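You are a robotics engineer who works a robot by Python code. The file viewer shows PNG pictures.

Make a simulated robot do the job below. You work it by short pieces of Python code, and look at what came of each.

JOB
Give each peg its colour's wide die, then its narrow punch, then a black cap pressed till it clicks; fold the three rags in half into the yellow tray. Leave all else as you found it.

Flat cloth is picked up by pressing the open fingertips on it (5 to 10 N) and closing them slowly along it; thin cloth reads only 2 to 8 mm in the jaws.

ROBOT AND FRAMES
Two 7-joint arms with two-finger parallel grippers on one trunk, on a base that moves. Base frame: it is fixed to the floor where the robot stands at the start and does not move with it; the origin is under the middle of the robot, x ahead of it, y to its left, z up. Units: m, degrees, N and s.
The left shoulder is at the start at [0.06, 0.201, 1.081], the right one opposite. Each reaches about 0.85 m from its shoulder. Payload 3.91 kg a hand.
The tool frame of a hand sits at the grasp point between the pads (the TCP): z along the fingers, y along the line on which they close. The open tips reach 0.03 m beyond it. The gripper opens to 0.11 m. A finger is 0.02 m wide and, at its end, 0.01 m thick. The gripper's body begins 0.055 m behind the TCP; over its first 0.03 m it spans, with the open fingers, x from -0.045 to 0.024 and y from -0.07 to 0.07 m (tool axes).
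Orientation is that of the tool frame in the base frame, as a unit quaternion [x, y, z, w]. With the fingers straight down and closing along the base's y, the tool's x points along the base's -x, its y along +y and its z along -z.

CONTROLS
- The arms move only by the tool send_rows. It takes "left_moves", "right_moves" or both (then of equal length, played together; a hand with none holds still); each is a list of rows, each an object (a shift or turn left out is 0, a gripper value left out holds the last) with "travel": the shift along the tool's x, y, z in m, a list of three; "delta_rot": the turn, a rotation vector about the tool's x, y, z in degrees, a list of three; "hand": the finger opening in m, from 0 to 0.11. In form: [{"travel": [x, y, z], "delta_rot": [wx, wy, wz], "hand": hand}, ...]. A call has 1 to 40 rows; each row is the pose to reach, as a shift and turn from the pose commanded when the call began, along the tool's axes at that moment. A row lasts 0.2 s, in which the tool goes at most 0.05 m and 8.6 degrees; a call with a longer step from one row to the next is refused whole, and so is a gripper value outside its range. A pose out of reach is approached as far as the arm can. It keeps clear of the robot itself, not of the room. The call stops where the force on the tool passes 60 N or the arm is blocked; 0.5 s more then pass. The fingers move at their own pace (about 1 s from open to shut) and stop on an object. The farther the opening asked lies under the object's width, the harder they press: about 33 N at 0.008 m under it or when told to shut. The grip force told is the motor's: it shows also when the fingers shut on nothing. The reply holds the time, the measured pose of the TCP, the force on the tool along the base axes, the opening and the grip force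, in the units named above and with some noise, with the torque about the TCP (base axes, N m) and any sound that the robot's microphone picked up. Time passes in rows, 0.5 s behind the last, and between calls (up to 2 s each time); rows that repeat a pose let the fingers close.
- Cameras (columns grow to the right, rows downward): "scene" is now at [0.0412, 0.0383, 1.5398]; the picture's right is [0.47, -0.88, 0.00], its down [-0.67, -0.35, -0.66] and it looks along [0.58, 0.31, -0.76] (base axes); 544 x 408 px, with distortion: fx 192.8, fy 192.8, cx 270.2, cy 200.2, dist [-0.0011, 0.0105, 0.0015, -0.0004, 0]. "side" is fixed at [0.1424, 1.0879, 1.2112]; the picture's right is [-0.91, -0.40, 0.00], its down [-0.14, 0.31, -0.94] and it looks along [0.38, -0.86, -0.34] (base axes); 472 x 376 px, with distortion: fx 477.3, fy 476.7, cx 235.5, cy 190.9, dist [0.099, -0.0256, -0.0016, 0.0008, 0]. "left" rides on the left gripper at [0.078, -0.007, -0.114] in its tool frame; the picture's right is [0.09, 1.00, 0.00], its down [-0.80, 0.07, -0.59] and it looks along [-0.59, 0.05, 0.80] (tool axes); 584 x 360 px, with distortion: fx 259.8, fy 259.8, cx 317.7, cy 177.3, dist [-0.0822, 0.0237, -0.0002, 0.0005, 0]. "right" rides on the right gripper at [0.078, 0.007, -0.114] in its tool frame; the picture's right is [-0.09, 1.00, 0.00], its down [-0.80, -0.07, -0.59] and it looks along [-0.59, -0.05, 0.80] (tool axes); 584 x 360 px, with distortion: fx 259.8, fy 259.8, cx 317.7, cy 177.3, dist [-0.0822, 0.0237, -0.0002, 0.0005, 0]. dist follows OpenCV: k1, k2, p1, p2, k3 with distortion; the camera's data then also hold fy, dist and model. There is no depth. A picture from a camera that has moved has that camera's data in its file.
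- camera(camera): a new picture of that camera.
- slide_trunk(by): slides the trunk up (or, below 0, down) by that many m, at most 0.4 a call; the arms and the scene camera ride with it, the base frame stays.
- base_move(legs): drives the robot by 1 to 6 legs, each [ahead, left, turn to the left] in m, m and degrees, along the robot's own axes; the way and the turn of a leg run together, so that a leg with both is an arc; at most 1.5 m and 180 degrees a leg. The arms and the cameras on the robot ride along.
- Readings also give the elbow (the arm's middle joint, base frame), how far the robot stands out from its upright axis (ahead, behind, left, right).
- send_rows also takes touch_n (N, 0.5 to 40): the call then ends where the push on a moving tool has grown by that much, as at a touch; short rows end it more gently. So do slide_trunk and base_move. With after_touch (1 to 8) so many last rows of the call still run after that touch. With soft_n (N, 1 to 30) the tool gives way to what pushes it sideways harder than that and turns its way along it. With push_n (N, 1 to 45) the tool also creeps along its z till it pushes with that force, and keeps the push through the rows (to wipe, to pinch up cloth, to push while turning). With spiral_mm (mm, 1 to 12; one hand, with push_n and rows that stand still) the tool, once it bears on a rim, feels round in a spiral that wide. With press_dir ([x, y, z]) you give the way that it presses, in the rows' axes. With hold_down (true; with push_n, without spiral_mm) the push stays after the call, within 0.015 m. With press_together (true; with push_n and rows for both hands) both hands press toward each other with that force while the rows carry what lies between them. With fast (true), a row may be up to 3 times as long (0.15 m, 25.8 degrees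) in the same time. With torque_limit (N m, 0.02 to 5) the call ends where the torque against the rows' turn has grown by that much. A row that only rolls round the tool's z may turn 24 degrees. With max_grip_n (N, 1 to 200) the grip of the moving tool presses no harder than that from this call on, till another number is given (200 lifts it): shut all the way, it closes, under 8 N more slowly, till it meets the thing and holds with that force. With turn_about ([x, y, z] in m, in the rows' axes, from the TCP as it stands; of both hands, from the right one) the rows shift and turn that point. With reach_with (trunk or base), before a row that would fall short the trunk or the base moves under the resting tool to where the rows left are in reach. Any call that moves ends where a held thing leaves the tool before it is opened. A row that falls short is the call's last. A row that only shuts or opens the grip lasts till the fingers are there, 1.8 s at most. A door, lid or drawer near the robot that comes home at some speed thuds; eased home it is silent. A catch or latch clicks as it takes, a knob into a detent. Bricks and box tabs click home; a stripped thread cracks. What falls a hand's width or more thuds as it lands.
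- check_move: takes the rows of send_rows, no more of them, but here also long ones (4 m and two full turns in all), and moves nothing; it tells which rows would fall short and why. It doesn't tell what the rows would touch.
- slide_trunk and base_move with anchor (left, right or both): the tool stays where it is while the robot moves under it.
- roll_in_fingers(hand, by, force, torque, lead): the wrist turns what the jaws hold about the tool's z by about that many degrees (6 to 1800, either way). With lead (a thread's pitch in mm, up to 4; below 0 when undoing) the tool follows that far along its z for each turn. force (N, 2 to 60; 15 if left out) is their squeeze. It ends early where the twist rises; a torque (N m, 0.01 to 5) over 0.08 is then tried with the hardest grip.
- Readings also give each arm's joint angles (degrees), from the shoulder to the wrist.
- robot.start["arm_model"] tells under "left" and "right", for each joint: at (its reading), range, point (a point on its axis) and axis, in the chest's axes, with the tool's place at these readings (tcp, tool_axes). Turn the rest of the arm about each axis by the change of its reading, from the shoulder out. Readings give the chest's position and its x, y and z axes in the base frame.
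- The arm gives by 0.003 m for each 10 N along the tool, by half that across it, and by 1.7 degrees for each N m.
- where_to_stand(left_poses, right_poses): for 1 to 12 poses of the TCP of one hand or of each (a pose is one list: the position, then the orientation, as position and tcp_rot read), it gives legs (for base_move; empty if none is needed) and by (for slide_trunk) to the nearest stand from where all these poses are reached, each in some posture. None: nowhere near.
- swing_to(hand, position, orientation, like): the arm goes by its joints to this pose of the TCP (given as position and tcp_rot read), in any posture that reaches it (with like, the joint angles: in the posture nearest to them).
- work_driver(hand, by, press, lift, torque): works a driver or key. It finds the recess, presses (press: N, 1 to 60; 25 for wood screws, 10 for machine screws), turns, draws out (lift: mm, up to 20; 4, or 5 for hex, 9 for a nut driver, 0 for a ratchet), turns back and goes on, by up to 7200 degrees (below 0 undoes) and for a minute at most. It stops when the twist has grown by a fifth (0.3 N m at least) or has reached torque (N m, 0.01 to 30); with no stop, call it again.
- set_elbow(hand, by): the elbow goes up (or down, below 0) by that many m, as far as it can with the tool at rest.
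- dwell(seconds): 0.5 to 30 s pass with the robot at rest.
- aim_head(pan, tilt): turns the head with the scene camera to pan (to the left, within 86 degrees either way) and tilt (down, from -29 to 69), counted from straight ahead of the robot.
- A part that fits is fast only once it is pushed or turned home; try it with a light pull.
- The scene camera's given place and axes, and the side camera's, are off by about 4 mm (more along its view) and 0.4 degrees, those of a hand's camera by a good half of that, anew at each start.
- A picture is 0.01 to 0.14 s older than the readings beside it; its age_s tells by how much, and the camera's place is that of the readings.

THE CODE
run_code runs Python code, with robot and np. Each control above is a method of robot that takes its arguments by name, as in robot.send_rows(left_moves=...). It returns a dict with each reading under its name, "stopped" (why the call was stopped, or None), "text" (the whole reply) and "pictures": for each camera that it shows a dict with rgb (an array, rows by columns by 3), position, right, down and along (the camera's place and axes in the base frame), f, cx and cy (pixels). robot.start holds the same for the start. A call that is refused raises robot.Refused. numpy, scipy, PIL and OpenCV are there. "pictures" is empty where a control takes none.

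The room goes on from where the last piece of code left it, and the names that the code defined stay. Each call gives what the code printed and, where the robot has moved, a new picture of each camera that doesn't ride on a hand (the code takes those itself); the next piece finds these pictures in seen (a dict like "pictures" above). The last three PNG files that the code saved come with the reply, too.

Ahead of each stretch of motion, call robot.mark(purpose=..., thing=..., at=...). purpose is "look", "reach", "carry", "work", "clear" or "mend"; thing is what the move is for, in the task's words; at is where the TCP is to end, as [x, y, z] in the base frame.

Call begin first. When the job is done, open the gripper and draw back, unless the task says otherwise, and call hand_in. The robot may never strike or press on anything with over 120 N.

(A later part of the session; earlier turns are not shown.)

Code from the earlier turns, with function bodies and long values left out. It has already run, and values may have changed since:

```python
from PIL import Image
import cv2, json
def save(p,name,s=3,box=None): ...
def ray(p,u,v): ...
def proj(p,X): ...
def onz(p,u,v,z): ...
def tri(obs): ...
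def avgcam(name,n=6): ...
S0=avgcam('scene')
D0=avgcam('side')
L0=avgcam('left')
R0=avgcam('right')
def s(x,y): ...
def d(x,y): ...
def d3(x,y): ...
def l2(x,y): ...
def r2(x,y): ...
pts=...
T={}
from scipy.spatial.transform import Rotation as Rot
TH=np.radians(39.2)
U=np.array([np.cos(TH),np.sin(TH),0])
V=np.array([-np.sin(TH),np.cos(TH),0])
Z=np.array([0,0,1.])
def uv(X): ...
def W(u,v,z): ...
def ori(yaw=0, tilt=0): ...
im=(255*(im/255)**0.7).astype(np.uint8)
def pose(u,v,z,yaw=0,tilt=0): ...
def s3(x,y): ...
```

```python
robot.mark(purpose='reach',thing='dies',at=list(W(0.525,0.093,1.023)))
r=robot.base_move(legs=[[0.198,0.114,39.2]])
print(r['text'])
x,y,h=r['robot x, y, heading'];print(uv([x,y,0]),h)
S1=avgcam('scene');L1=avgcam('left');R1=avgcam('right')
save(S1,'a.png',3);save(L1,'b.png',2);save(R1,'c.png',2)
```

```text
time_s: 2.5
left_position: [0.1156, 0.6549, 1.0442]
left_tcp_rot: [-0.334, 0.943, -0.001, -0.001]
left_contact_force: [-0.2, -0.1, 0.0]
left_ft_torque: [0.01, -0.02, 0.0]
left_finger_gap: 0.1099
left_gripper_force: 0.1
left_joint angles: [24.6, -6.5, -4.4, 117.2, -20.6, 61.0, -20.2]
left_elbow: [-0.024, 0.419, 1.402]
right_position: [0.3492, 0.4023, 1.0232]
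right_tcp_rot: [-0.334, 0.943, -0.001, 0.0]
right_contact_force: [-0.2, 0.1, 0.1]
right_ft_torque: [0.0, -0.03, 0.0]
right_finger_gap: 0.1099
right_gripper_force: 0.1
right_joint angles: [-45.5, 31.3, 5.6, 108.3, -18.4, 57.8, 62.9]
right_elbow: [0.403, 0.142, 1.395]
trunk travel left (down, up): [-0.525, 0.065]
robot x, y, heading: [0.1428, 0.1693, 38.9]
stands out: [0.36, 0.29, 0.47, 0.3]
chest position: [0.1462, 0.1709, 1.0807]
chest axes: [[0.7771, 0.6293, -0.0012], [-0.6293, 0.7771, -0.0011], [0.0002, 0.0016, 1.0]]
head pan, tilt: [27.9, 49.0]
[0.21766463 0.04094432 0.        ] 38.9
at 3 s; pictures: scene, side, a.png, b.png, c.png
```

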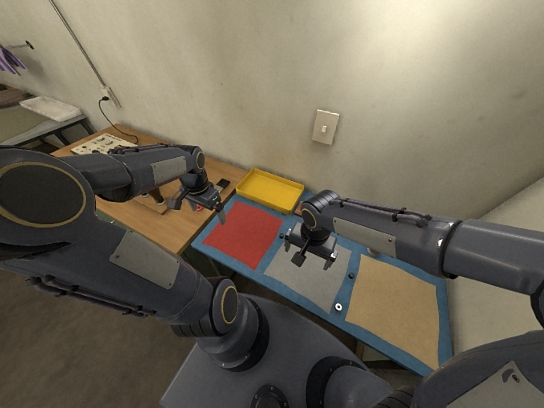

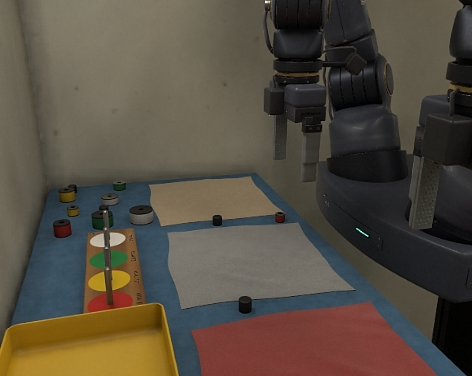

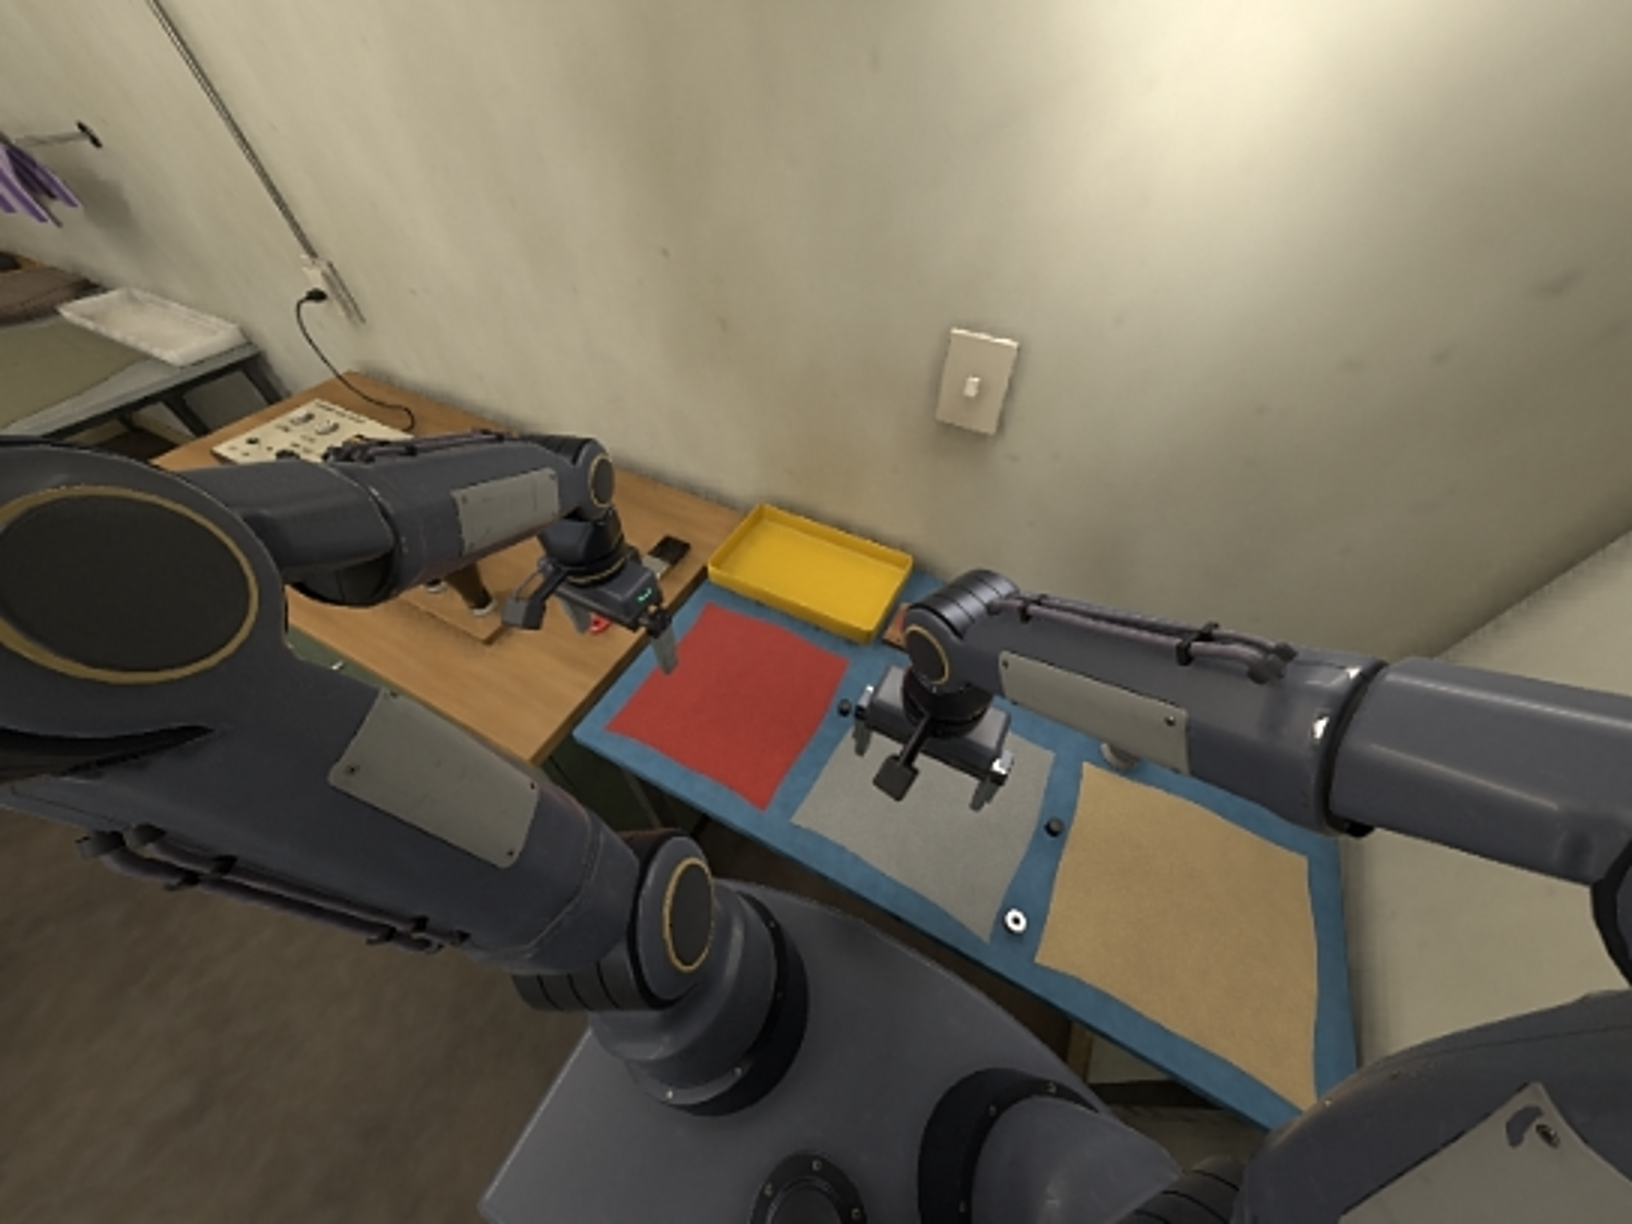

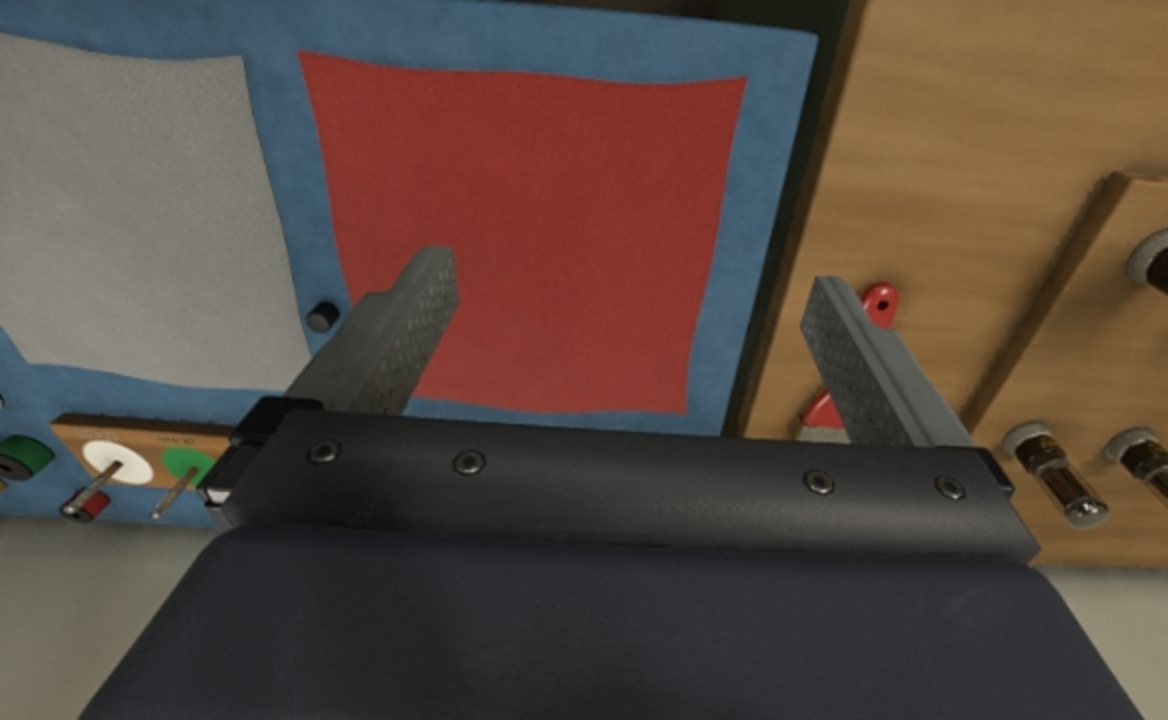

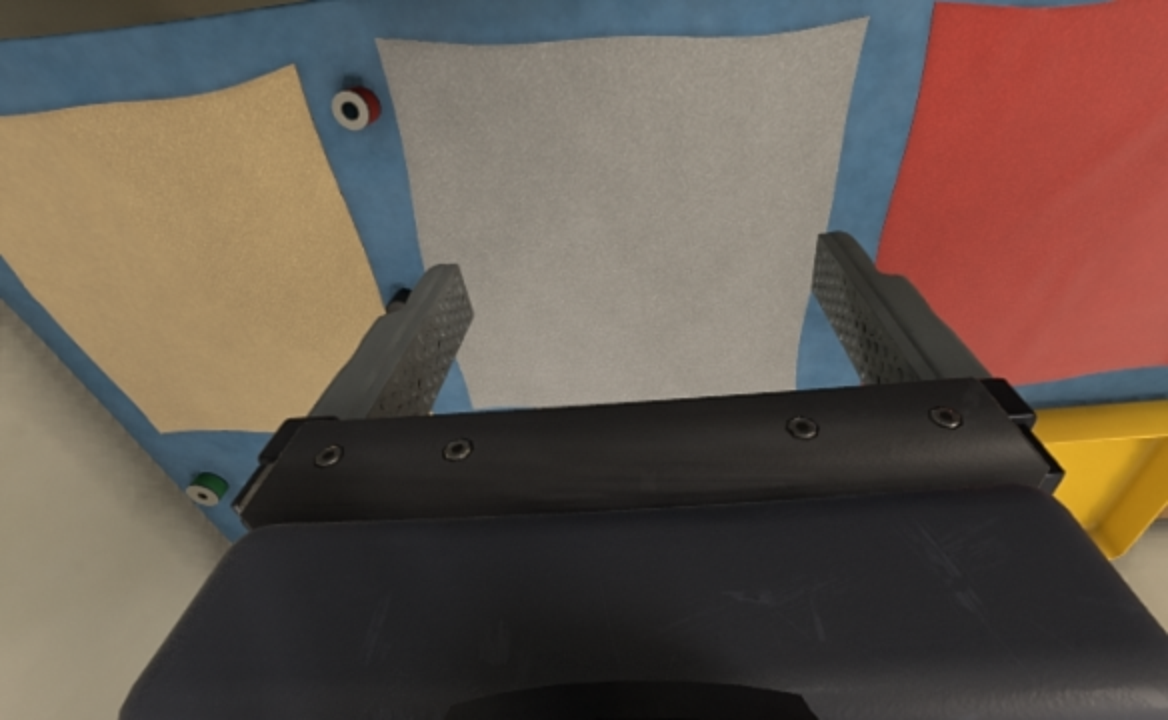

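```python
from scipy.spatial.transform import Slerp
from scipy.interpolate import PchipInterpolator
ST={'r':r}
def cur(h):
    r=ST['r']; return np.array(r[h+'_position'],float),Rot.from_quat(r[h+'_tcp_rot'])
def camtool(p,h):
    # precise tool orientation from the camera's told axes
    return p
def brief(r,hs=('left','right')):
    print('t',r['time_s'],'stopped',r['stopped'])
    for h in hs:
        R=Rot.from_quat(r[h+'_tcp_rot'])
        print(' ',h,'uvz',uv(r[h+'_position']).round(4),'F',uv(r[h+'_contact_force']).round(1),'gap',r[h+'_finger_gap'],'grip',r[h+'_gripper_force'],'elb',uv(r[h+'_elbow']).round(2),'q',r[h+'_joint angles'])
    known=('time_s','left_','right_','trunk travel','robot x','stands out','chest ','head pan')
    for ln in r['text'].split('\n'):
        if not ln.startswith(known): print('  >',ln)
def path(h,wps,speed=0.04,rs=7.0,n=None,ease=True):
    # wps: list of (pos(world), Rot or None, gap or None); smooth path through them
    p0,R0=cur(h); P=[p0];Rs=[R0];G=[None]
    for w in wps:
        P.append(np.array(w[0],float));Rs.append(w[1] if w[1] is not None else Rs[-1]);G.append(w[2] if len(w)>2 else None)
    P=np.array(P)
    seg=[max(np.linalg.norm(P[i+1]-P[i])/speed,np.degrees((Rs[i].inv()*Rs[i+1]).magnitude())/rs,0.3) for i in range(len(P)-1)]
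    s_=np.r_[0,np.cumsum(seg)]
    Puv=np.array([uv(p) for p in P])
    f=PchipInterpolator(s_,Puv) ; sl=Slerp(s_,Rot.concatenate(Rs))
    N=n or max(1,int(np.ceil(s_[-1]*(1.15 if ease else 1))))
    while True:
        t=np.arange(1,N+1)/N
        if ease and N>3: t=0.7*t+0.3*(3*t**2-2*t**3)
        ss=np.clip(t*s_[-1],0,s_[-1]); pp=np.array([W(*q) for q in f(ss)]); rr=sl(ss)
        st=np.linalg.norm(np.diff(np.vstack([p0,pp]),axis=0),axis=1).max()
        ra=max(np.degrees(((R0 if i==0 else rr[i-1]).inv()*rr[i]).magnitude()) for i in range(N))
        if (st<0.049 and ra<8.4) or n: break
        N+=1
    rows=[]
    for i in range(N):
        row={'travel':[float(x) for x in R0.inv().apply(pp[i]-p0)],'delta_rot':[float(x) for x in np.degrees((R0.inv()*rr[i]).as_rotvec())]}
        k=min(int(np.searchsorted(s_,ss[i]-1e-9)),len(G)-1)
        if G[k] is not None: row['hand']=float(G[k])
        rows.append(row)
    return rows
def send(show=True,**kw):
    r=robot.send_rows(**kw); ST['r']=r
    if show: brief(r,[h for h in ('left','right') if h+'_moves' in kw])
    return r
def go(h,wps,speed=0.04,rs=7.0,show=True,check=True,**kw):
    rows=path(h,wps,speed,rs)
    if check:
        c=robot.check_move(**{h+'_moves':rows})
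        if 'short' in c['text'] and 'no row' not in c['text'].lower() and 'none' not in c['text'].lower():
            print('CHECK:',c['text']); return None
    return send(show,**{h+'_moves':rows},**kw)
def shot(h,n=6):
    p=avgcam(h,n); p['tcp'],p['R']=cur(h); p['hand']=h; return p
rows=path('right',[(W(0.69,-0.05,0.985),ori(0,25),0.11)])
print(len(rows),robot.check_move(right_moves=rows)['text'])
```

```text
7 every row is in reach
at 3 s; pictures: scene, side
```

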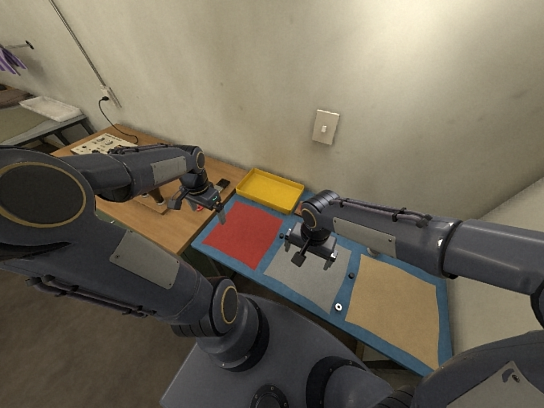

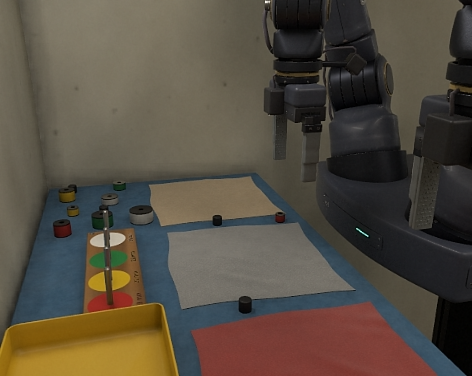

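```python
def go(h,wps,speed=0.04,rs=7.0,show=True,check=True,**kw):
    rows=path(h,wps,speed,rs)
    if check:
        c=robot.check_move(**{h+'_moves':rows})
        if 'every row is in reach' not in c['text']:
            raise RuntimeError('CHECK: '+c['text'])
    return send(show,**{h+'_moves':rows},**kw)
robot.mark(purpose='reach',thing='white die',at=list(W(0.742,-0.123,0.872)))
go('right',[(W(0.70,-0.075,0.955),ori(0,25),0.11)])
A1=shot('right'); save(A1,'a.png',3,(40,0,584,260))
print({k:v for k,v in A1.items() if k!='rgb'})
```

```text
t 5.1 stopped None
  right uvz [ 0.6991 -0.0757  0.9547] F [-0.1 -0.  -0.1] gap 0.1099 grip 0.1 elb [ 0.44 -0.17  1.38] q [-31.6, 32.7, -17.7, 115.5, -50.1, 20.7, 58.8]
  > right joints allow a turn about the tool's z of: [220.0, -250.0]
{'position': array([0.4932, 0.3129, 1.0252]), 'right': array([-0.5703,  0.8206,  0.0361]), 'down': array([0.4096, 0.2461, 0.8784]), 'along': array([ 0.712 ,  0.5158, -0.4765]), 'f': 259.8, 'cx': 317.7, 'cy': 177.3, 'fy': 259.8, 'dist': array([-0.0822,  0.0237, -0.0002,  0.0005,  0.    ]), 'model': 'radial', 'age_s': 0.03, 'tcp': array([0.5896, 0.3832, 0.9547]), 'R': Rotation.from_matrix(array([[-0.69947131, -0.63421502,  0.32941038],
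                            [-0.57517567,  0.7731525 ,  0.26722306],
                            [-0.42416133, -0.00255397, -0.90558304]])), 'hand': 'right'}
at 5 s; pictures: scene, side, a.png
```

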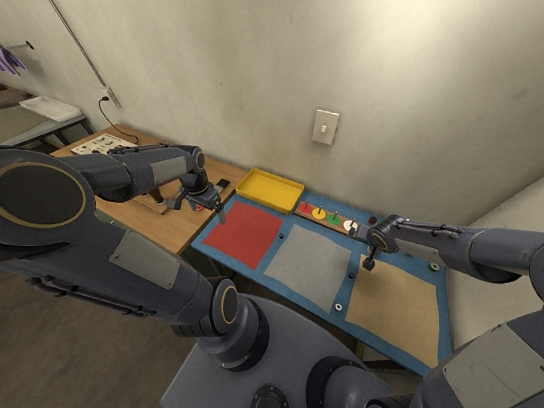

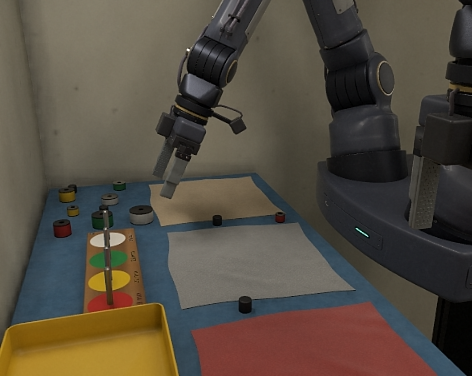

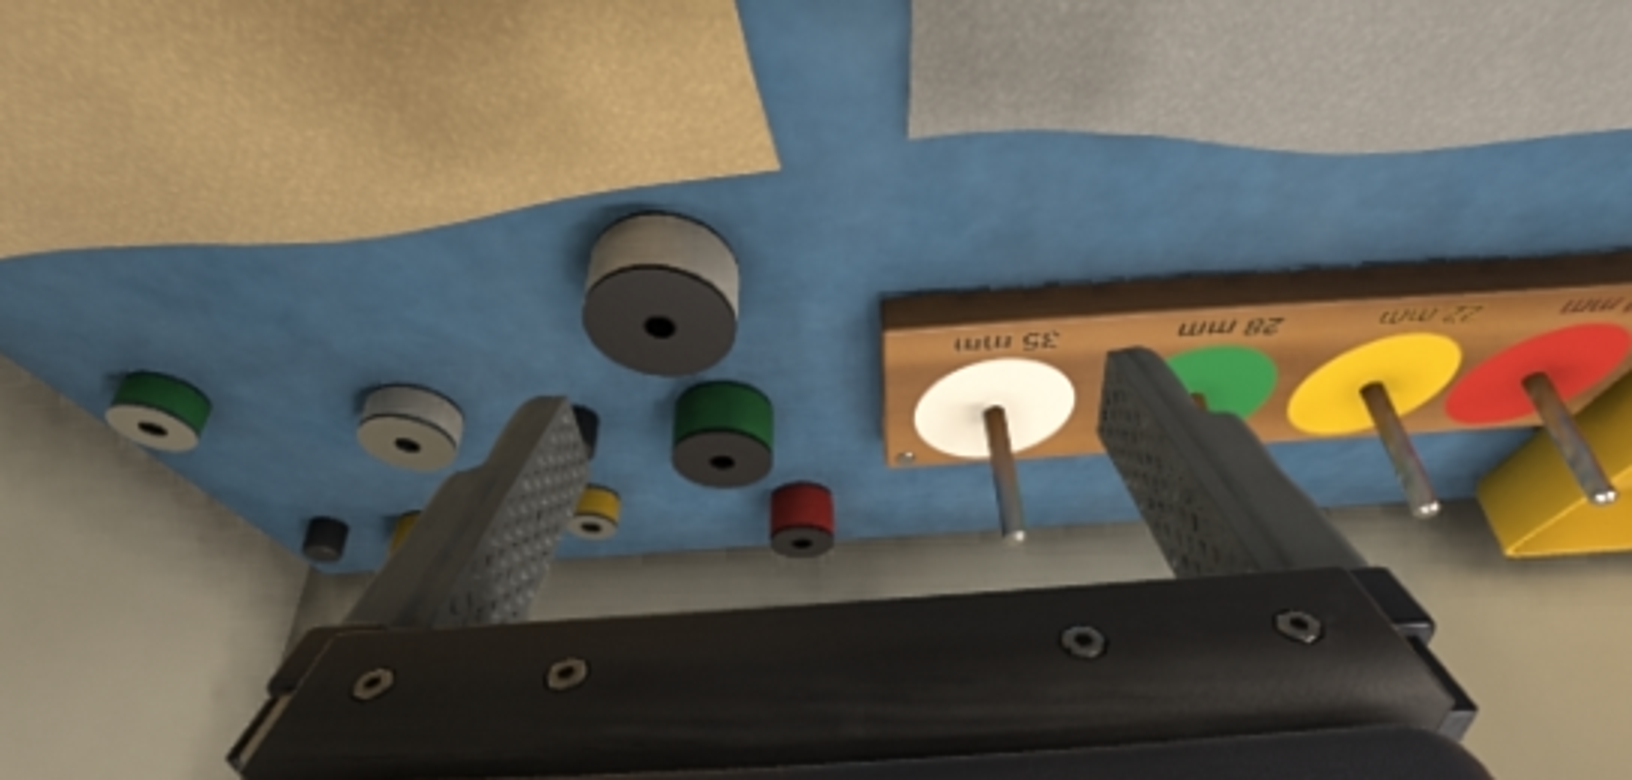

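```python
def a1(x,y): return (A1,40+x/3-.5,y/3-.5)
def l12(x,y): return (L1,x/2-.5,y/2-.5)
def r12(x,y): return (R1,x/2-.5,y/2-.5)
more={'die_white':[a1(660,327)],'die_green':[a1(722,462)],'die_red':[a1(801,544)],'p_yellow':[a1(590,527)],'p_white':[a1(407,445)],'p_green':[a1(152,429),r12(203,495)],
'cap_far':[a1(323,547)],'pegW':[a1(1015,538),l12(68,511)],'pegY':[a1(1427,511)],'baseW':[a1(994,409),l12(117,465)],'baseY':[a1(1373,387)],'tanFL':[a1(780,170)],'greyFR':[a1(908,139),l12(27,364)],'p_red':[r12(350,111)],'cap_left':[l12(318,322)],'pegG':[l12(156,516)]}
for k,o in more.items():
    X,e=tri(pts[k]+o);T[k]=X;print(k,uv(X).round(4),e)
    X,e=tri(pts[k][1:]+o);print('    noscene',uv(X).round(4),e)
X,e=tri([a1(1604,496),d(541,725)]);T['pegR']=X;print(uv(X),e)
X,e=tri([a1(1535,378),d(562,972)]);print(uv(X),e)
for q in [(584,310),(738,316)]: print(uv(onz(*a1(*q),0.866)))
```

```text
die_white [ 0.7492 -0.1255  0.865 ] [0.0064, 0.0024, 0.0046]
    noscene [ 0.7475 -0.1281  0.8615] [0.0004, 0.0004]
die_green [ 0.8224 -0.1215  0.8654] [0.0082, 0.0033, 0.0055]
    noscene [ 0.8201 -0.1242  0.8615] [0.0003, 0.0003]
die_red [ 0.8918 -0.0994  0.8647] [0.0068, 0.0025, 0.005]
    noscene [ 0.89   -0.1025  0.8615] [0.0004, 0.0004]
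p_yellow [ 0.8766 -0.1915  0.8574] [0.0073, 0.0019, 0.0059]
    noscene [ 0.8757 -0.1964  0.8534] [0.0005, 0.0005]
p_white [ 0.8056 -0.2387  0.8579] [0.0078, 0.003, 0.0054]
    noscene [ 0.8041 -0.2427  0.8534] [0.0003, 0.0003]
p_green [ 0.781  -0.3264  0.8572] [0.0105, 0.0024, 0.0036, 0.0056]
    noscene [ 0.7806 -0.3319  0.8523] [0.0006, 0.0008, 0.0013]
cap_far [ 0.883  -0.3276  0.8564] [0.009, 0.0023, 0.007]
    noscene [ 0.8818 -0.3328  0.8512] [0.0014, 0.0014]
pegW [ 0.8134 -0.0208  0.9087] [0.005, 0.0016, 0.0038, 0.0011]
    noscene [ 0.8126 -0.0224  0.9072] [0.0005, 0.0016, 0.002]
pegY [0.8143 0.119  0.9078] [0.0036, 0.0017, 0.0026]
    noscene [0.8126 0.1171 0.9062] [0.0003, 0.0003]
baseW [ 0.8143 -0.021   0.8575] [0.009, 0.0033, 0.0059, 0.0014]
    noscene [ 0.8126 -0.0225  0.8548] [0.0008, 0.0025, 0.0032]
baseY [0.8158 0.1202 0.8572] [0.0079, 0.0031, 0.0054]
    noscene [0.8127 0.1178 0.8538] [0.0006, 0.0006]
tanFL [ 0.7167 -0.0861  0.8437] [0.0075, 0.0035, 0.0047]
    noscene [ 0.7145 -0.0878  0.8395] [0.0002, 0.0002]
greyFR [ 0.7094 -0.0513  0.8423] [0.0088, 0.002, 0.005, 0.0031, 0.0022]
    noscene [ 0.708  -0.0529  0.8404] [0.0005, 0.0028, 0.0004, 0.0034]
p_red [ 0.4878 -0.0532  0.8557] [0.0081, 0.001, 0.0049, 0.0033]
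    noscene [ 0.4853 -0.0552  0.8529] [0.0015, 0.0015, 0.0005]
cap_left [0.6396 0.2167 0.8551] [0.0033, 0.0015, 0.0017, 0.0006]
    noscene [0.6389 0.2164 0.8539] [0.0007, 0.0006, 0.0008]
pegG [0.8138 0.0535 0.9102] [0.0041, 0.002, 0.0022]
    noscene [0.8127 0.0528 0.9082] [0.0001, 0.0001]
[0.8123194  0.17881435 0.90560905] [0.0006, 0.0006]
[0.81285335 0.17984437 0.85390726] [0.0004, 0.0004]
[ 0.73300425 -0.14538499  0.866     ]
[ 0.74077863 -0.10327194  0.866     ]
at 5 s; pictures: none, as the robot has not moved
```

```python
GZ=0.020
def tcpfor(u,v,z,R,off=(0,0,GZ)): return W(u,v,z)-R.apply(np.array(off,float))
R25=ori(0,25)
go('right',[(tcpfor(0.7425,-0.128,0.897,R25),R25,0.072)],speed=0.03)
A2=shot('right'); save(A2,'a.png',3,(40,0,584,260))
print(uv(tcpfor(0.7425,-0.128,0.897,R25)),np.degrees((R25.inv()*A2['R']).as_rotvec()))
```

```text
t 6.3 stopped None
  right uvz [ 0.7338 -0.128   0.9151] F [-0.3 -0.  -0.2] gap 0.0719 grip 0.0 elb [ 0.48 -0.19  1.36] q [-19.2, 37.8, -16.6, 110.9, -50.2, 14.5, 50.8]
  > right joints allow a turn about the tool's z of: [230.0, -240.0]
[ 0.73404763 -0.128       0.91512616] [-0.16350582  0.25387603  0.47358124]
at 6 s; pictures: scene, side, a.png
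```

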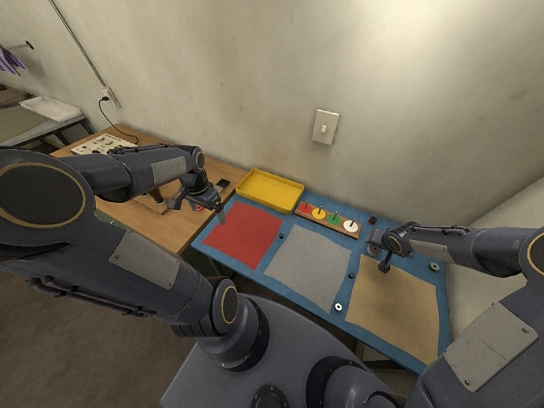

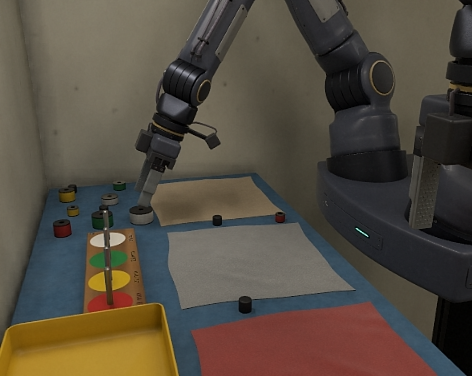

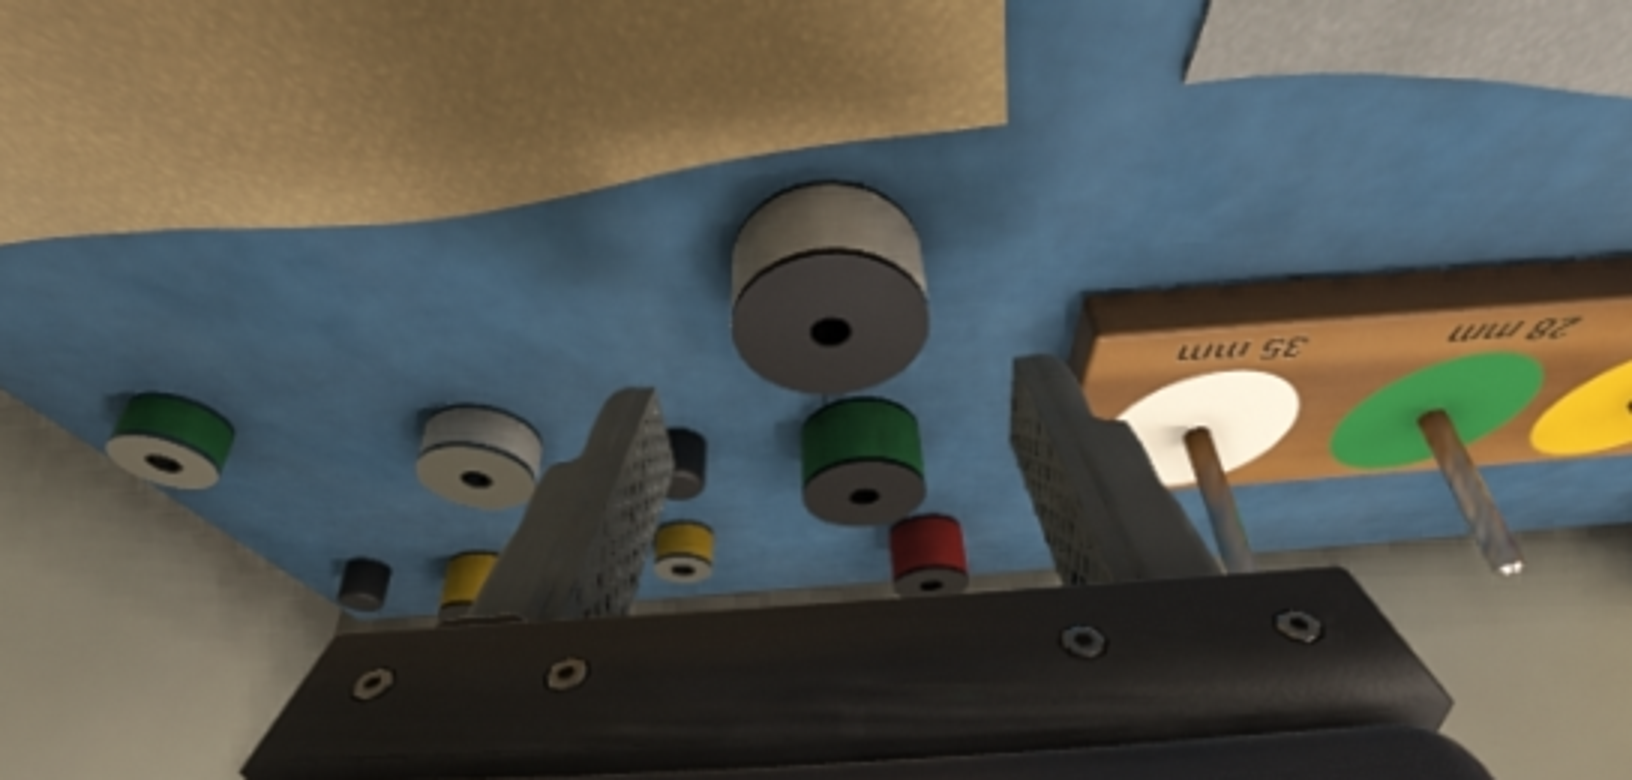

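```python
from scipy import ndimage as ndi
from scipy.optimize import least_squares
def blob(p,u,v,rad=10):
    g=p['rgb'].astype(float).mean(2); K=6
    x0,y0=int(round(u))-rad,int(round(v))-rad
    c=g[y0:y0+2*rad+1,x0:x0+2*rad+1]; c=cv2.resize(c,None,fx=K,fy=K,interpolation=cv2.INTER_CUBIC)
    iu,iv=int((u-x0+.5)*K),int((v-y0+.5)*K)
    lo=c[iv-K:iv+K,iu-K:iu+K].min()
    yy,xx=np.mgrid[:c.shape[0],:c.shape[1]]
    ring=(np.abs(yy-iv)<1.5*K)&(np.abs(xx-iu)>rad*K*0.8); hi=np.median(c[ring])
    lab,n=ndi.label(c<(lo+hi)/2); m=lab==lab[iv,iu]
    return (p,xx[m].mean()/K+x0-.5+.5/K,yy[m].mean()/K+y0-.5+.5/K),(np.ptp(xx[m])+1)/K
def ax(p,x,y): return (p,40+x/3-.5,y/3-.5)
H={}
for k,q1,q2,rd in [('die_white',(660,327),(830,331),11),('die_green',(722,462),(863,496),8),('die_red',(801,544),(931,586),6),('p_yellow',(590,527),(682,570),6),('p_white',(407,445),(476,479),8),('p_green',(152,429),(164,463),9)]:
    o1,w1=blob(*ax(A1,*q1),rd);o2,w2=blob(*ax(A2,*q2),rd);H[k]=[o1,o2]
    X,e=tri([o1,o2]); X2,e2=tri([o1,o2,pts[k][1]])
    dep=(X2-A2['position'])@A2['along']
    print(k,uv(X).round(4),e,uv(X2).round(4),e2,'hole',round(w2*dep/259.8,4))
# fingertips in the tool frame
def totool(p,X): return p['R'].inv().apply(np.array(X)-p['tcp'])
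def fromtool(p,x): return p['tcp']+p['R'].apply(np.array(x,float))
def overlay(p,curves,name,box,s=8,gam=0.7):
    im=(255*(p['rgb']/255.)**gam).astype(np.uint8)[box[1]:box[3],box[0]:box[2]]
    im=cv2.resize(im,None,fx=s,fy=s,interpolation=cv2.INTER_CUBIC).copy()
    for C,col in curves:
        q=(proj(p,C)-np.array(box[:2])+.5)*s-.5
        if len(q)==1: cv2.drawMarker(im,tuple(int(round(t)) for t in q[0]),col,cv2.MARKER_CROSS,12,1)
        else: cv2.polylines(im,[np.round(q*16).astype(np.int32)],False,col,1,cv2.LINE_AA,4)
    Image.fromarray(im).save(name)
def circ(u,v,z,r): return np.array([W(u+r*np.cos(a),v+r*np.sin(a),z) for a in np.linspace(0,2*np.pi,73)])
def fingers(p,gap):
    return [(fromtool(p,[[.01,s*gap/2,-.03],[.01,s*gap/2,.03],[-.01,s*gap/2,.03],[-.01,s*gap/2,-.03]]),(0,255,255)) for s in(-1,1)]
overlay(A2,fingers(A2,.0719)+[(circ(.7475,-.128,.8615,.0225),(255,0,0)),(circ(.7475,-.128,.838,.0225),(255,0,0))],'a.png',(220,50,420,200),7)
```

```text
die_white [ 0.7468 -0.1278  0.8617] [0.0, 0.0] [ 0.7474 -0.128   0.8615] [0.0002, 0.0003, 0.0005] hole 0.0091
die_green [ 0.8195 -0.1239  0.8617] [0.0, 0.0] [ 0.82   -0.124   0.8616] [0.0002, 0.0002, 0.0004] hole 0.0089
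die_red [ 0.8889 -0.1018  0.8616] [0.0001, 0.0001] [ 0.8898 -0.1019  0.8615] [0.0003, 0.0004, 0.0007] hole 0.0081
p_yellow [ 0.8744 -0.1951  0.854 ] [0.0, 0.0] [ 0.8756 -0.1956  0.8537] [0.0003, 0.0003, 0.0006] hole 0.0085
p_white [ 0.8038 -0.2422  0.8535] [0.0, 0.0] [ 0.8041 -0.2423  0.8535] [0.0002, 0.0001, 0.0004] hole 0.0094
p_green [ 0.7767 -0.3255  0.8565] [0.0, 0.0] [ 0.7808 -0.3307  0.8532] [0.0001, 0.0001, 0.0001] hole 0.0103
at 6 s; pictures: a.png
```

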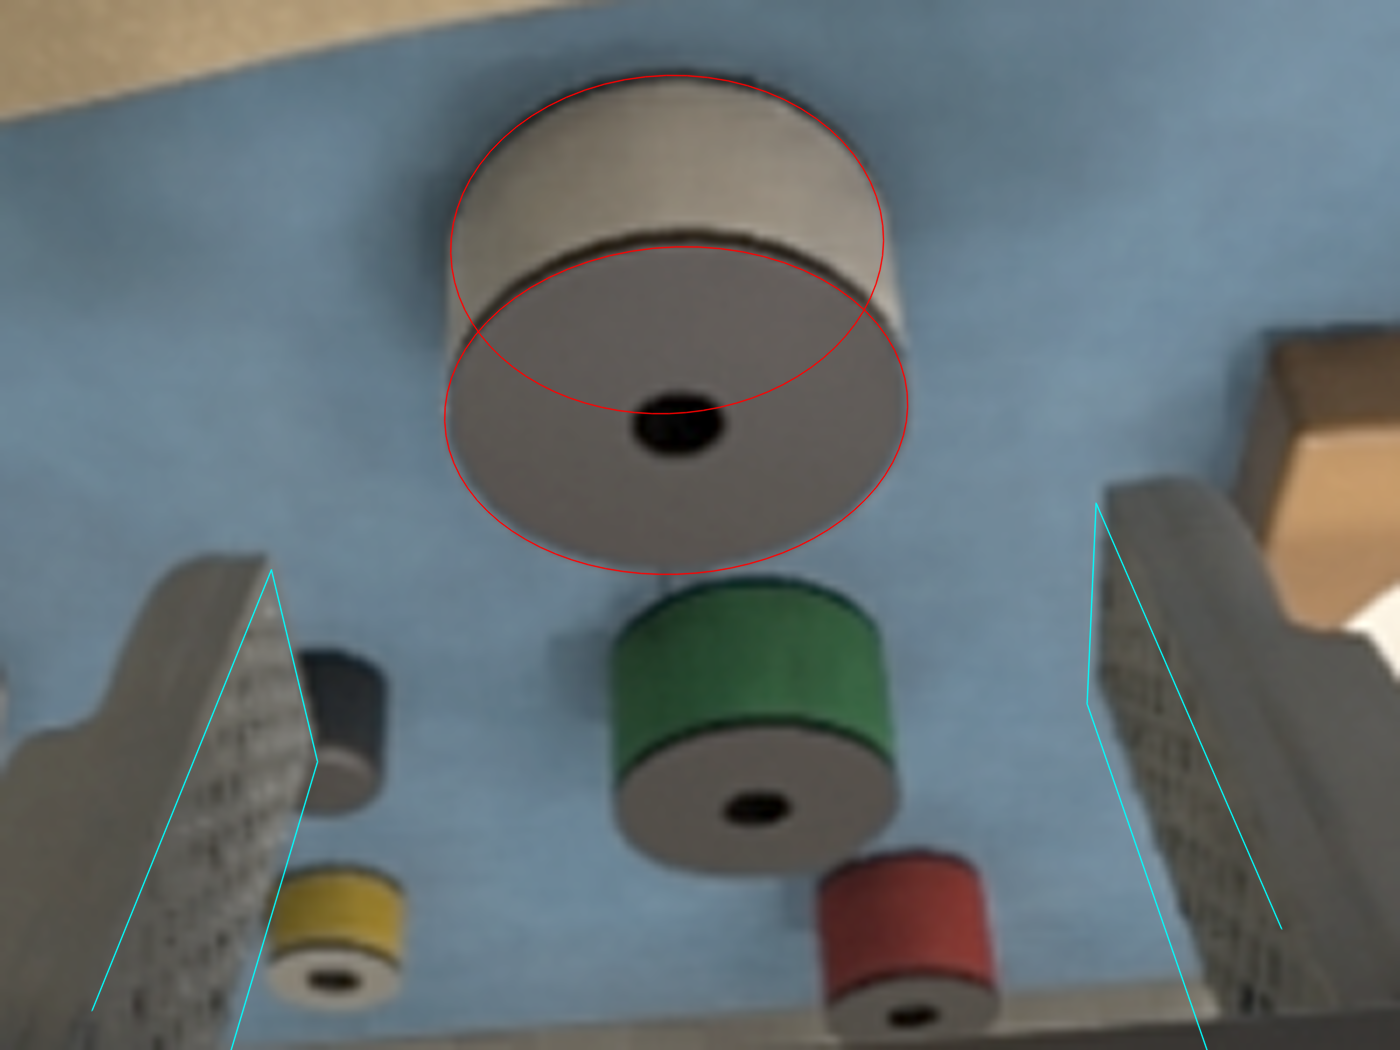

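```python
def grip(h,gap,show=True,**kw):
    return send(show,**{h+'_moves':[{'hand':gap}]},**kw)
go('right',[(tcpfor(0.7478,-0.1281,0.875,R25),R25),(tcpfor(0.7478,-0.1281,0.856,R25),R25)],speed=0.02)
print(np.degrees((R25.inv()*cur('right')[1]).as_rotvec()))
grip('right',0.0)
G1=shot('right',4); save(G1,'b.png',3,(40,0,584,260))
```

```text
t 7.5 stopped None
  right uvz [ 0.7399 -0.1287  0.8743] F [-0.3 -0.  -0.1] gap 0.0719 grip 0.0 elb [ 0.5  -0.16  1.33] q [-22.4, 45.8, -23.7, 109.7, -52.3, 6.3, 55.0]
  > right joints allow a turn about the tool's z of: [240.0, -250.0]
[-0.03442043  0.12123    -0.29744243]
t 9.6 stopped None
  right uvz [ 0.7397 -0.1279  0.8744] F [-0.2 -0.2 -0.2] gap 0.0439 grip 32.7 elb [ 0.5  -0.16  1.33] q [-22.5, 45.8, -23.7, 109.8, -52.2, 6.3, 55.0]
  > right joints allow a turn about the tool's z of: [240.0, -250.0]
at 10 s; pictures: scene, side, b.png
```

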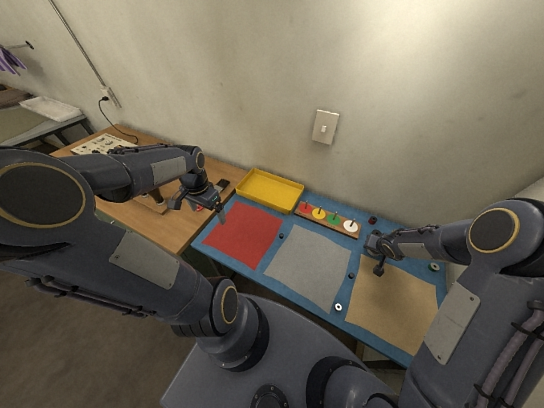

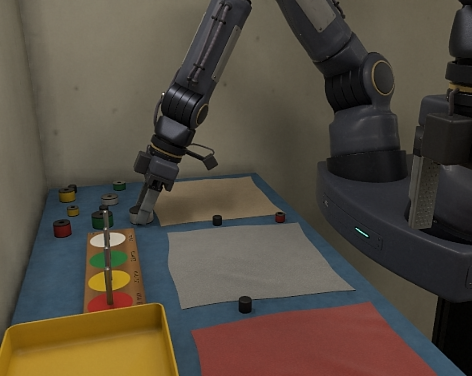

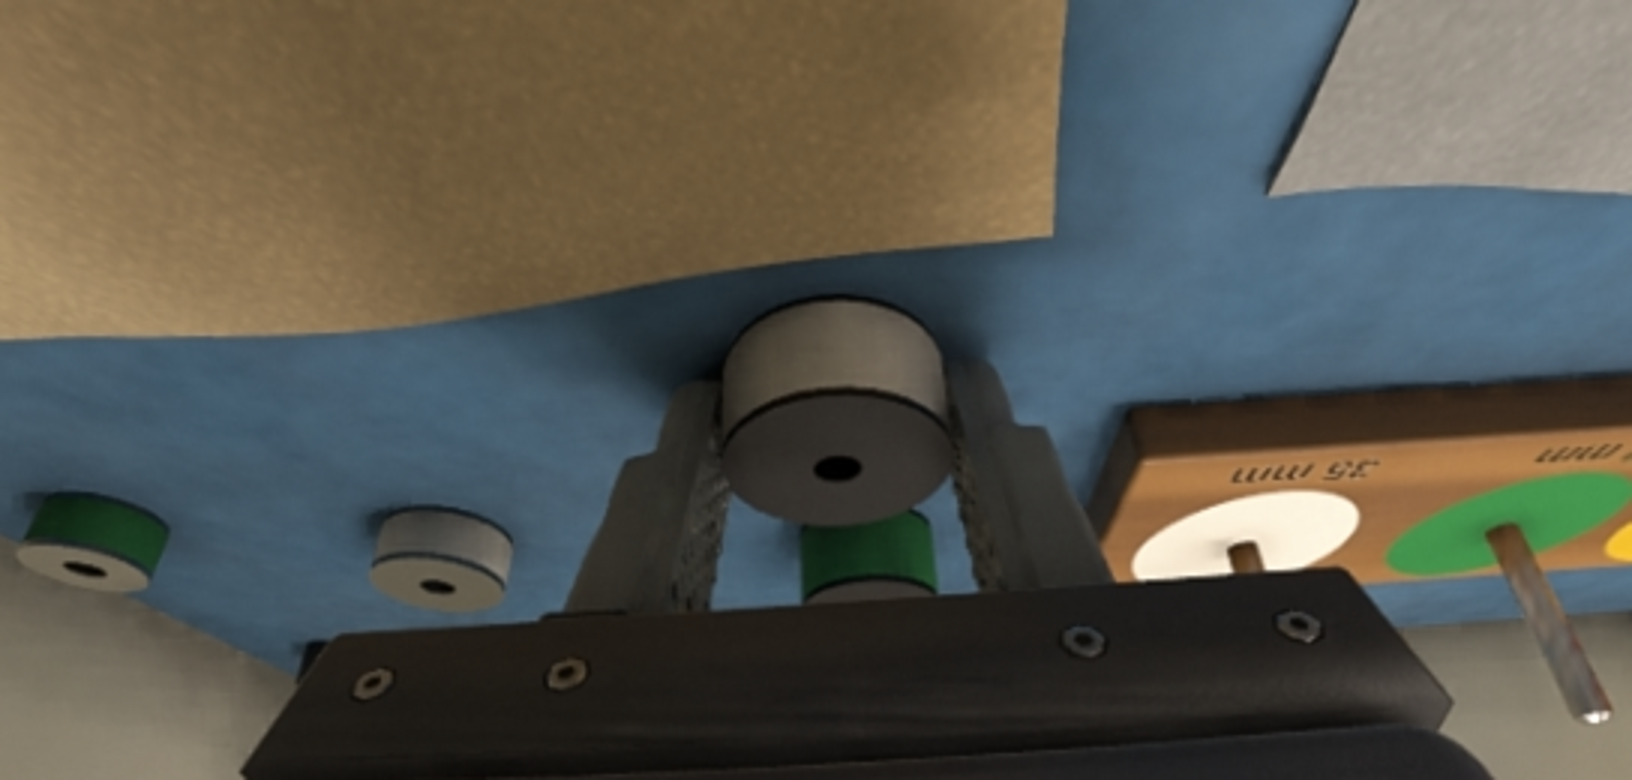

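```python
o,w=blob(*ax(G1,837,468),12); Xh=onz(*o,0.8615); print(uv(Xh).round(4),totool(G1,Xh).round(4))
hold={'right':totool(G1,Xh)}
robot.mark(purpose='carry',thing='white die',at=list(tcpfor(0.8126,-0.0225,0.872,R25)))
go('right',[(tcpfor(0.752,-0.122,0.90,R25),R25),(tcpfor(0.79,-0.07,0.94,R25),R25),(tcpfor(0.8126,-0.0225,0.943,R25),R25)],speed=0.035)
A3=shot('right'); save(A3,'a.png',3,(40,0,584,260))
```

```text
[ 0.7481 -0.1276  0.8615] [-0.0021  0.0003  0.0152]
t 11.3 stopped None
  right uvz [ 0.8033 -0.0222  0.9617] F [-0.5  0.  -3.1] gap 0.0439 grip 33.2 elb [ 0.5  -0.15  1.34] q [-23.5, 45.8, -5.7, 89.6, -42.3, 33.3, 49.0]
  > right joints allow a turn about the tool's z of: [200.0, -240.0]
at 11 s; pictures: scene, side, a.png
```

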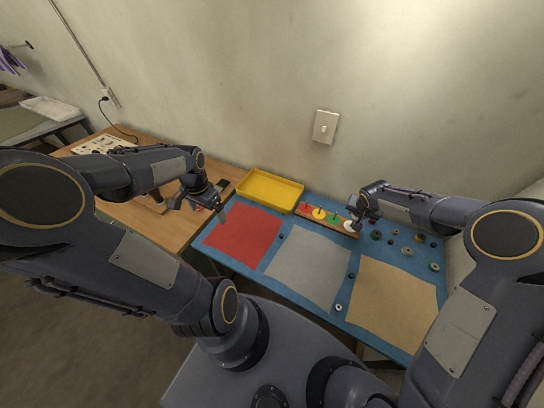

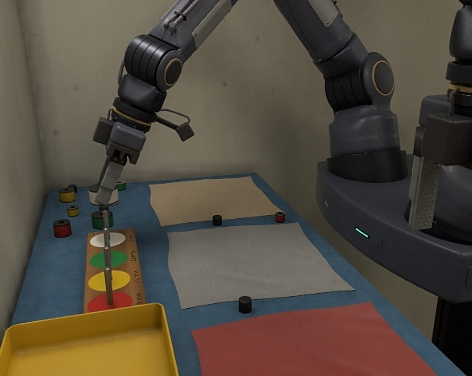

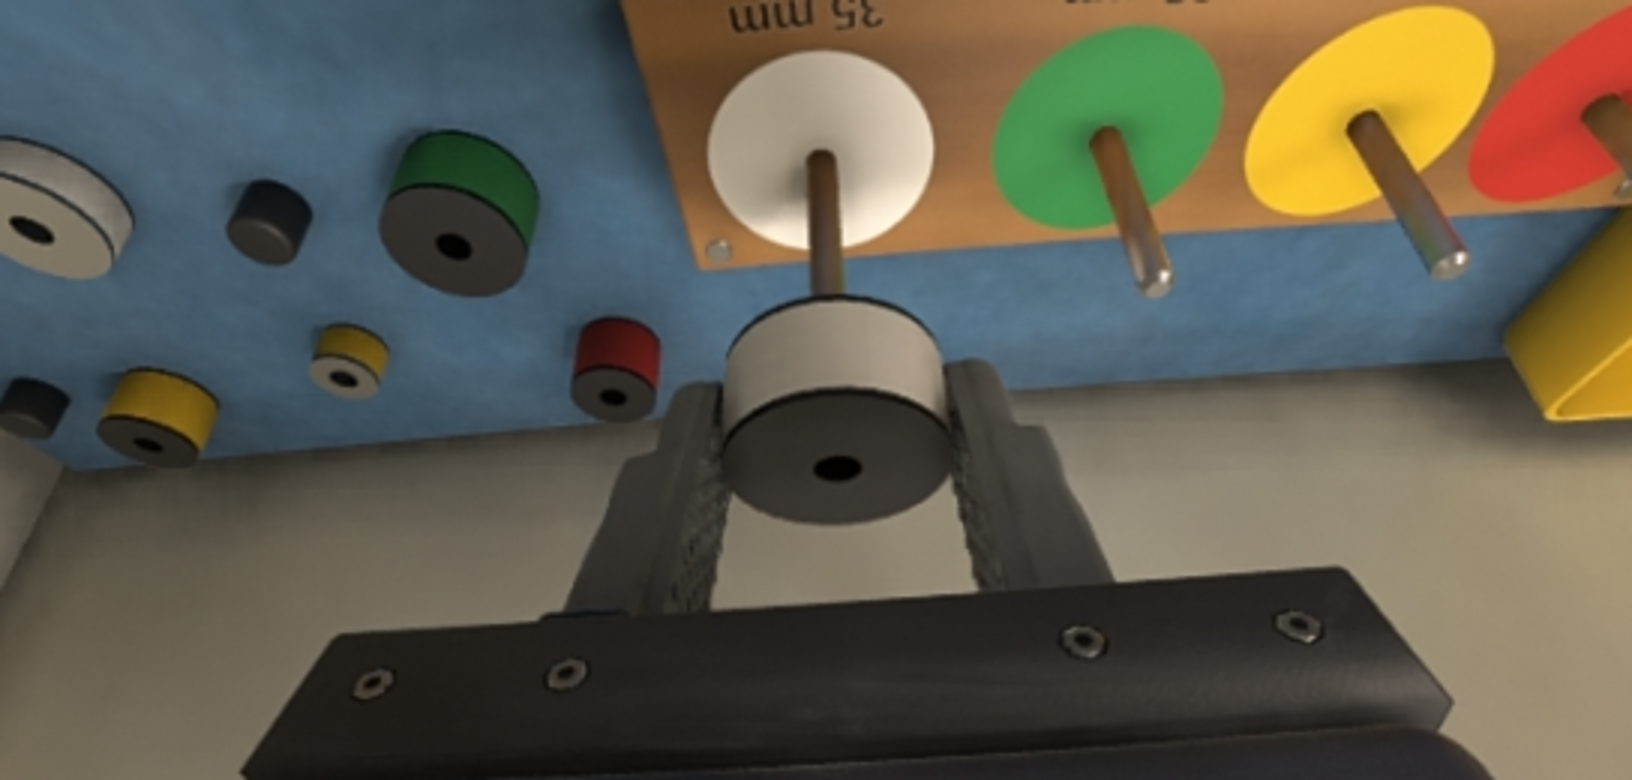

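```python
def edgepts(p,u,v,z,r,angs,search=3.0,minc=8):
    im=p['rgb'].astype(float)
    C=np.array([W(u+r*np.cos(a),v+r*np.sin(a),z) for a in angs]);C2=np.array([W(u+r*np.cos(a+.01),v+r*np.sin(a+.01),z) for a in angs])
    q=proj(p,C);t=proj(p,C2)-q;t/=np.linalg.norm(t,axis=1)[:,None];nn=np.stack([t[:,1],-t[:,0]],1)
    ss=np.arange(-search-1,search+1.01,0.25);out=[]
    for i in range(len(angs)):
        xy=q[i]+ss[:,None]*nn[i]
        if xy.min()<2 or xy[:,0].max()>im.shape[1]-3 or xy[:,1].max()>im.shape[0]-3: continue
        pr=np.stack([ndi.map_coordinates(im[:,:,c],[xy[:,1],xy[:,0]],order=1) for c in range(3)],1)
        g=np.linalg.norm(ndi.gaussian_filter1d(pr,2.5,axis=0,order=1),axis=1)*4
        k=4+np.argmax(g[4:-4])
        if g[k]<minc or k<=4 or k>=len(g)-5: continue
        dl=0.5*(g[k-1]-g[k+1])/(g[k-1]-2*g[k]+g[k+1])
        out.append(q[i]+(ss[k]+dl*.25)*nn[i])
    return np.array(out)
def rays(p,xy):
    K=np.array([[p['f'],0,p['cx']],[0,p.get('fy',p['f']),p['cy']],[0,0,1]])
    x=cv2.undistortPointsIter(np.array(xy,float)[:,None,:],K,np.array(p['dist'],float),None,None,(3,50,1e-10))[:,0]
    return x[:,:1]*p['right']+x[:,1:]*p['down']+p['along']
M_uv=np.array([U,V,Z])
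def fitcirc(views,u,v,z,r,fixz=False,angs=None,it=3,fixr=False,search=3.0):
    angs=np.linspace(0,2*np.pi,90,endpoint=False) if angs is None else angs
    x=np.array([u,v,z,r])
    for k in range(it):
        D=[]
        for p in views:
            e=edgepts(p,*x,angs,search if k==0 else 1.5)
            if len(e): D.append((M_uv@p['position'],rays(p,e)@M_uv.T))
        def res(y):
            o_=[]
            for o,dd in D:
                X=o+dd*((y[2]-o[2])/dd[:,2])[:,None]; o_.append(np.hypot(X[:,0]-y[0],X[:,1]-y[1])-y[3])
            return np.r_[np.concatenate(o_)*1000,(y[2]-z)*(1e6 if fixz else 0),(y[3]-r)*(1e6 if fixr else 0)]
        so=least_squares(res,x,loss='cauchy',f_scale=0.25,x_scale=0.001);x=so.x
    return x,float(np.median(np.abs(so.fun)))
PEG0={'white':(0.8126,-0.0225),'green':(0.8126,0.0525),'yellow':(0.8126,0.1175),'red':(0.8126,0.1795)}
for k,(u,v) in PEG0.items():
    x,e=fitcirc([A1,A2,G1,A3],u,v,0.854,0.028); print(k,x.round(4),round(e,2))
    for p in (A1,A2,G1,A3):
        try: print('    ',fitcirc([p],x[0],x[1],0.854,x[3],fixz=True)[0].round(4))
        except Exception as ex: print('   -')
o,w=blob(*ax(A3,837,468),12); print(o[1:], uv(fromtool(A3,hold['right'])).round(4), proj(A3,fromtool(A3,hold['right'])))
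```

```text
white [ 0.8119 -0.0225  0.8537  0.029 ] 0.1
     [ 0.8115 -0.0226  0.854   0.029 ]
     [ 0.8115 -0.0228  0.854   0.029 ]
     [ 0.8113 -0.0225  0.854   0.0289]
     [ 0.8118 -0.0224  0.854   0.029 ]
green [0.8121 0.0506 0.8536 0.0286] 0.14
     [0.8115 0.0502 0.854  0.0285]
     [0.8113 0.0499 0.854  0.0284]
     [0.8113 0.0501 0.854  0.0284]
     [0.8119 0.0505 0.854  0.0287]
yellow [0.8128 0.1178 0.8533 0.029 ] 0.14
     [0.8119 0.1169 0.854  0.0289]
     [0.8115 0.1174 0.854  0.0297]
     [0.8097 0.1191 0.854  0.0319]
     [0.8122 0.1174 0.854  0.0289]
red [0.813  0.1798 0.8533 0.0288] 0.1
     [0.8122 0.1788 0.854  0.0287]
   -
   -
     [0.8124 0.1793 0.854  0.0287]
(np.float64(318.767928819909), np.float64(155.69741771474446)) [ 0.8117 -0.0219  0.9488] [[318.95961723 156.00542194]]
at 11 s; pictures: none, as the robot has not moved
```

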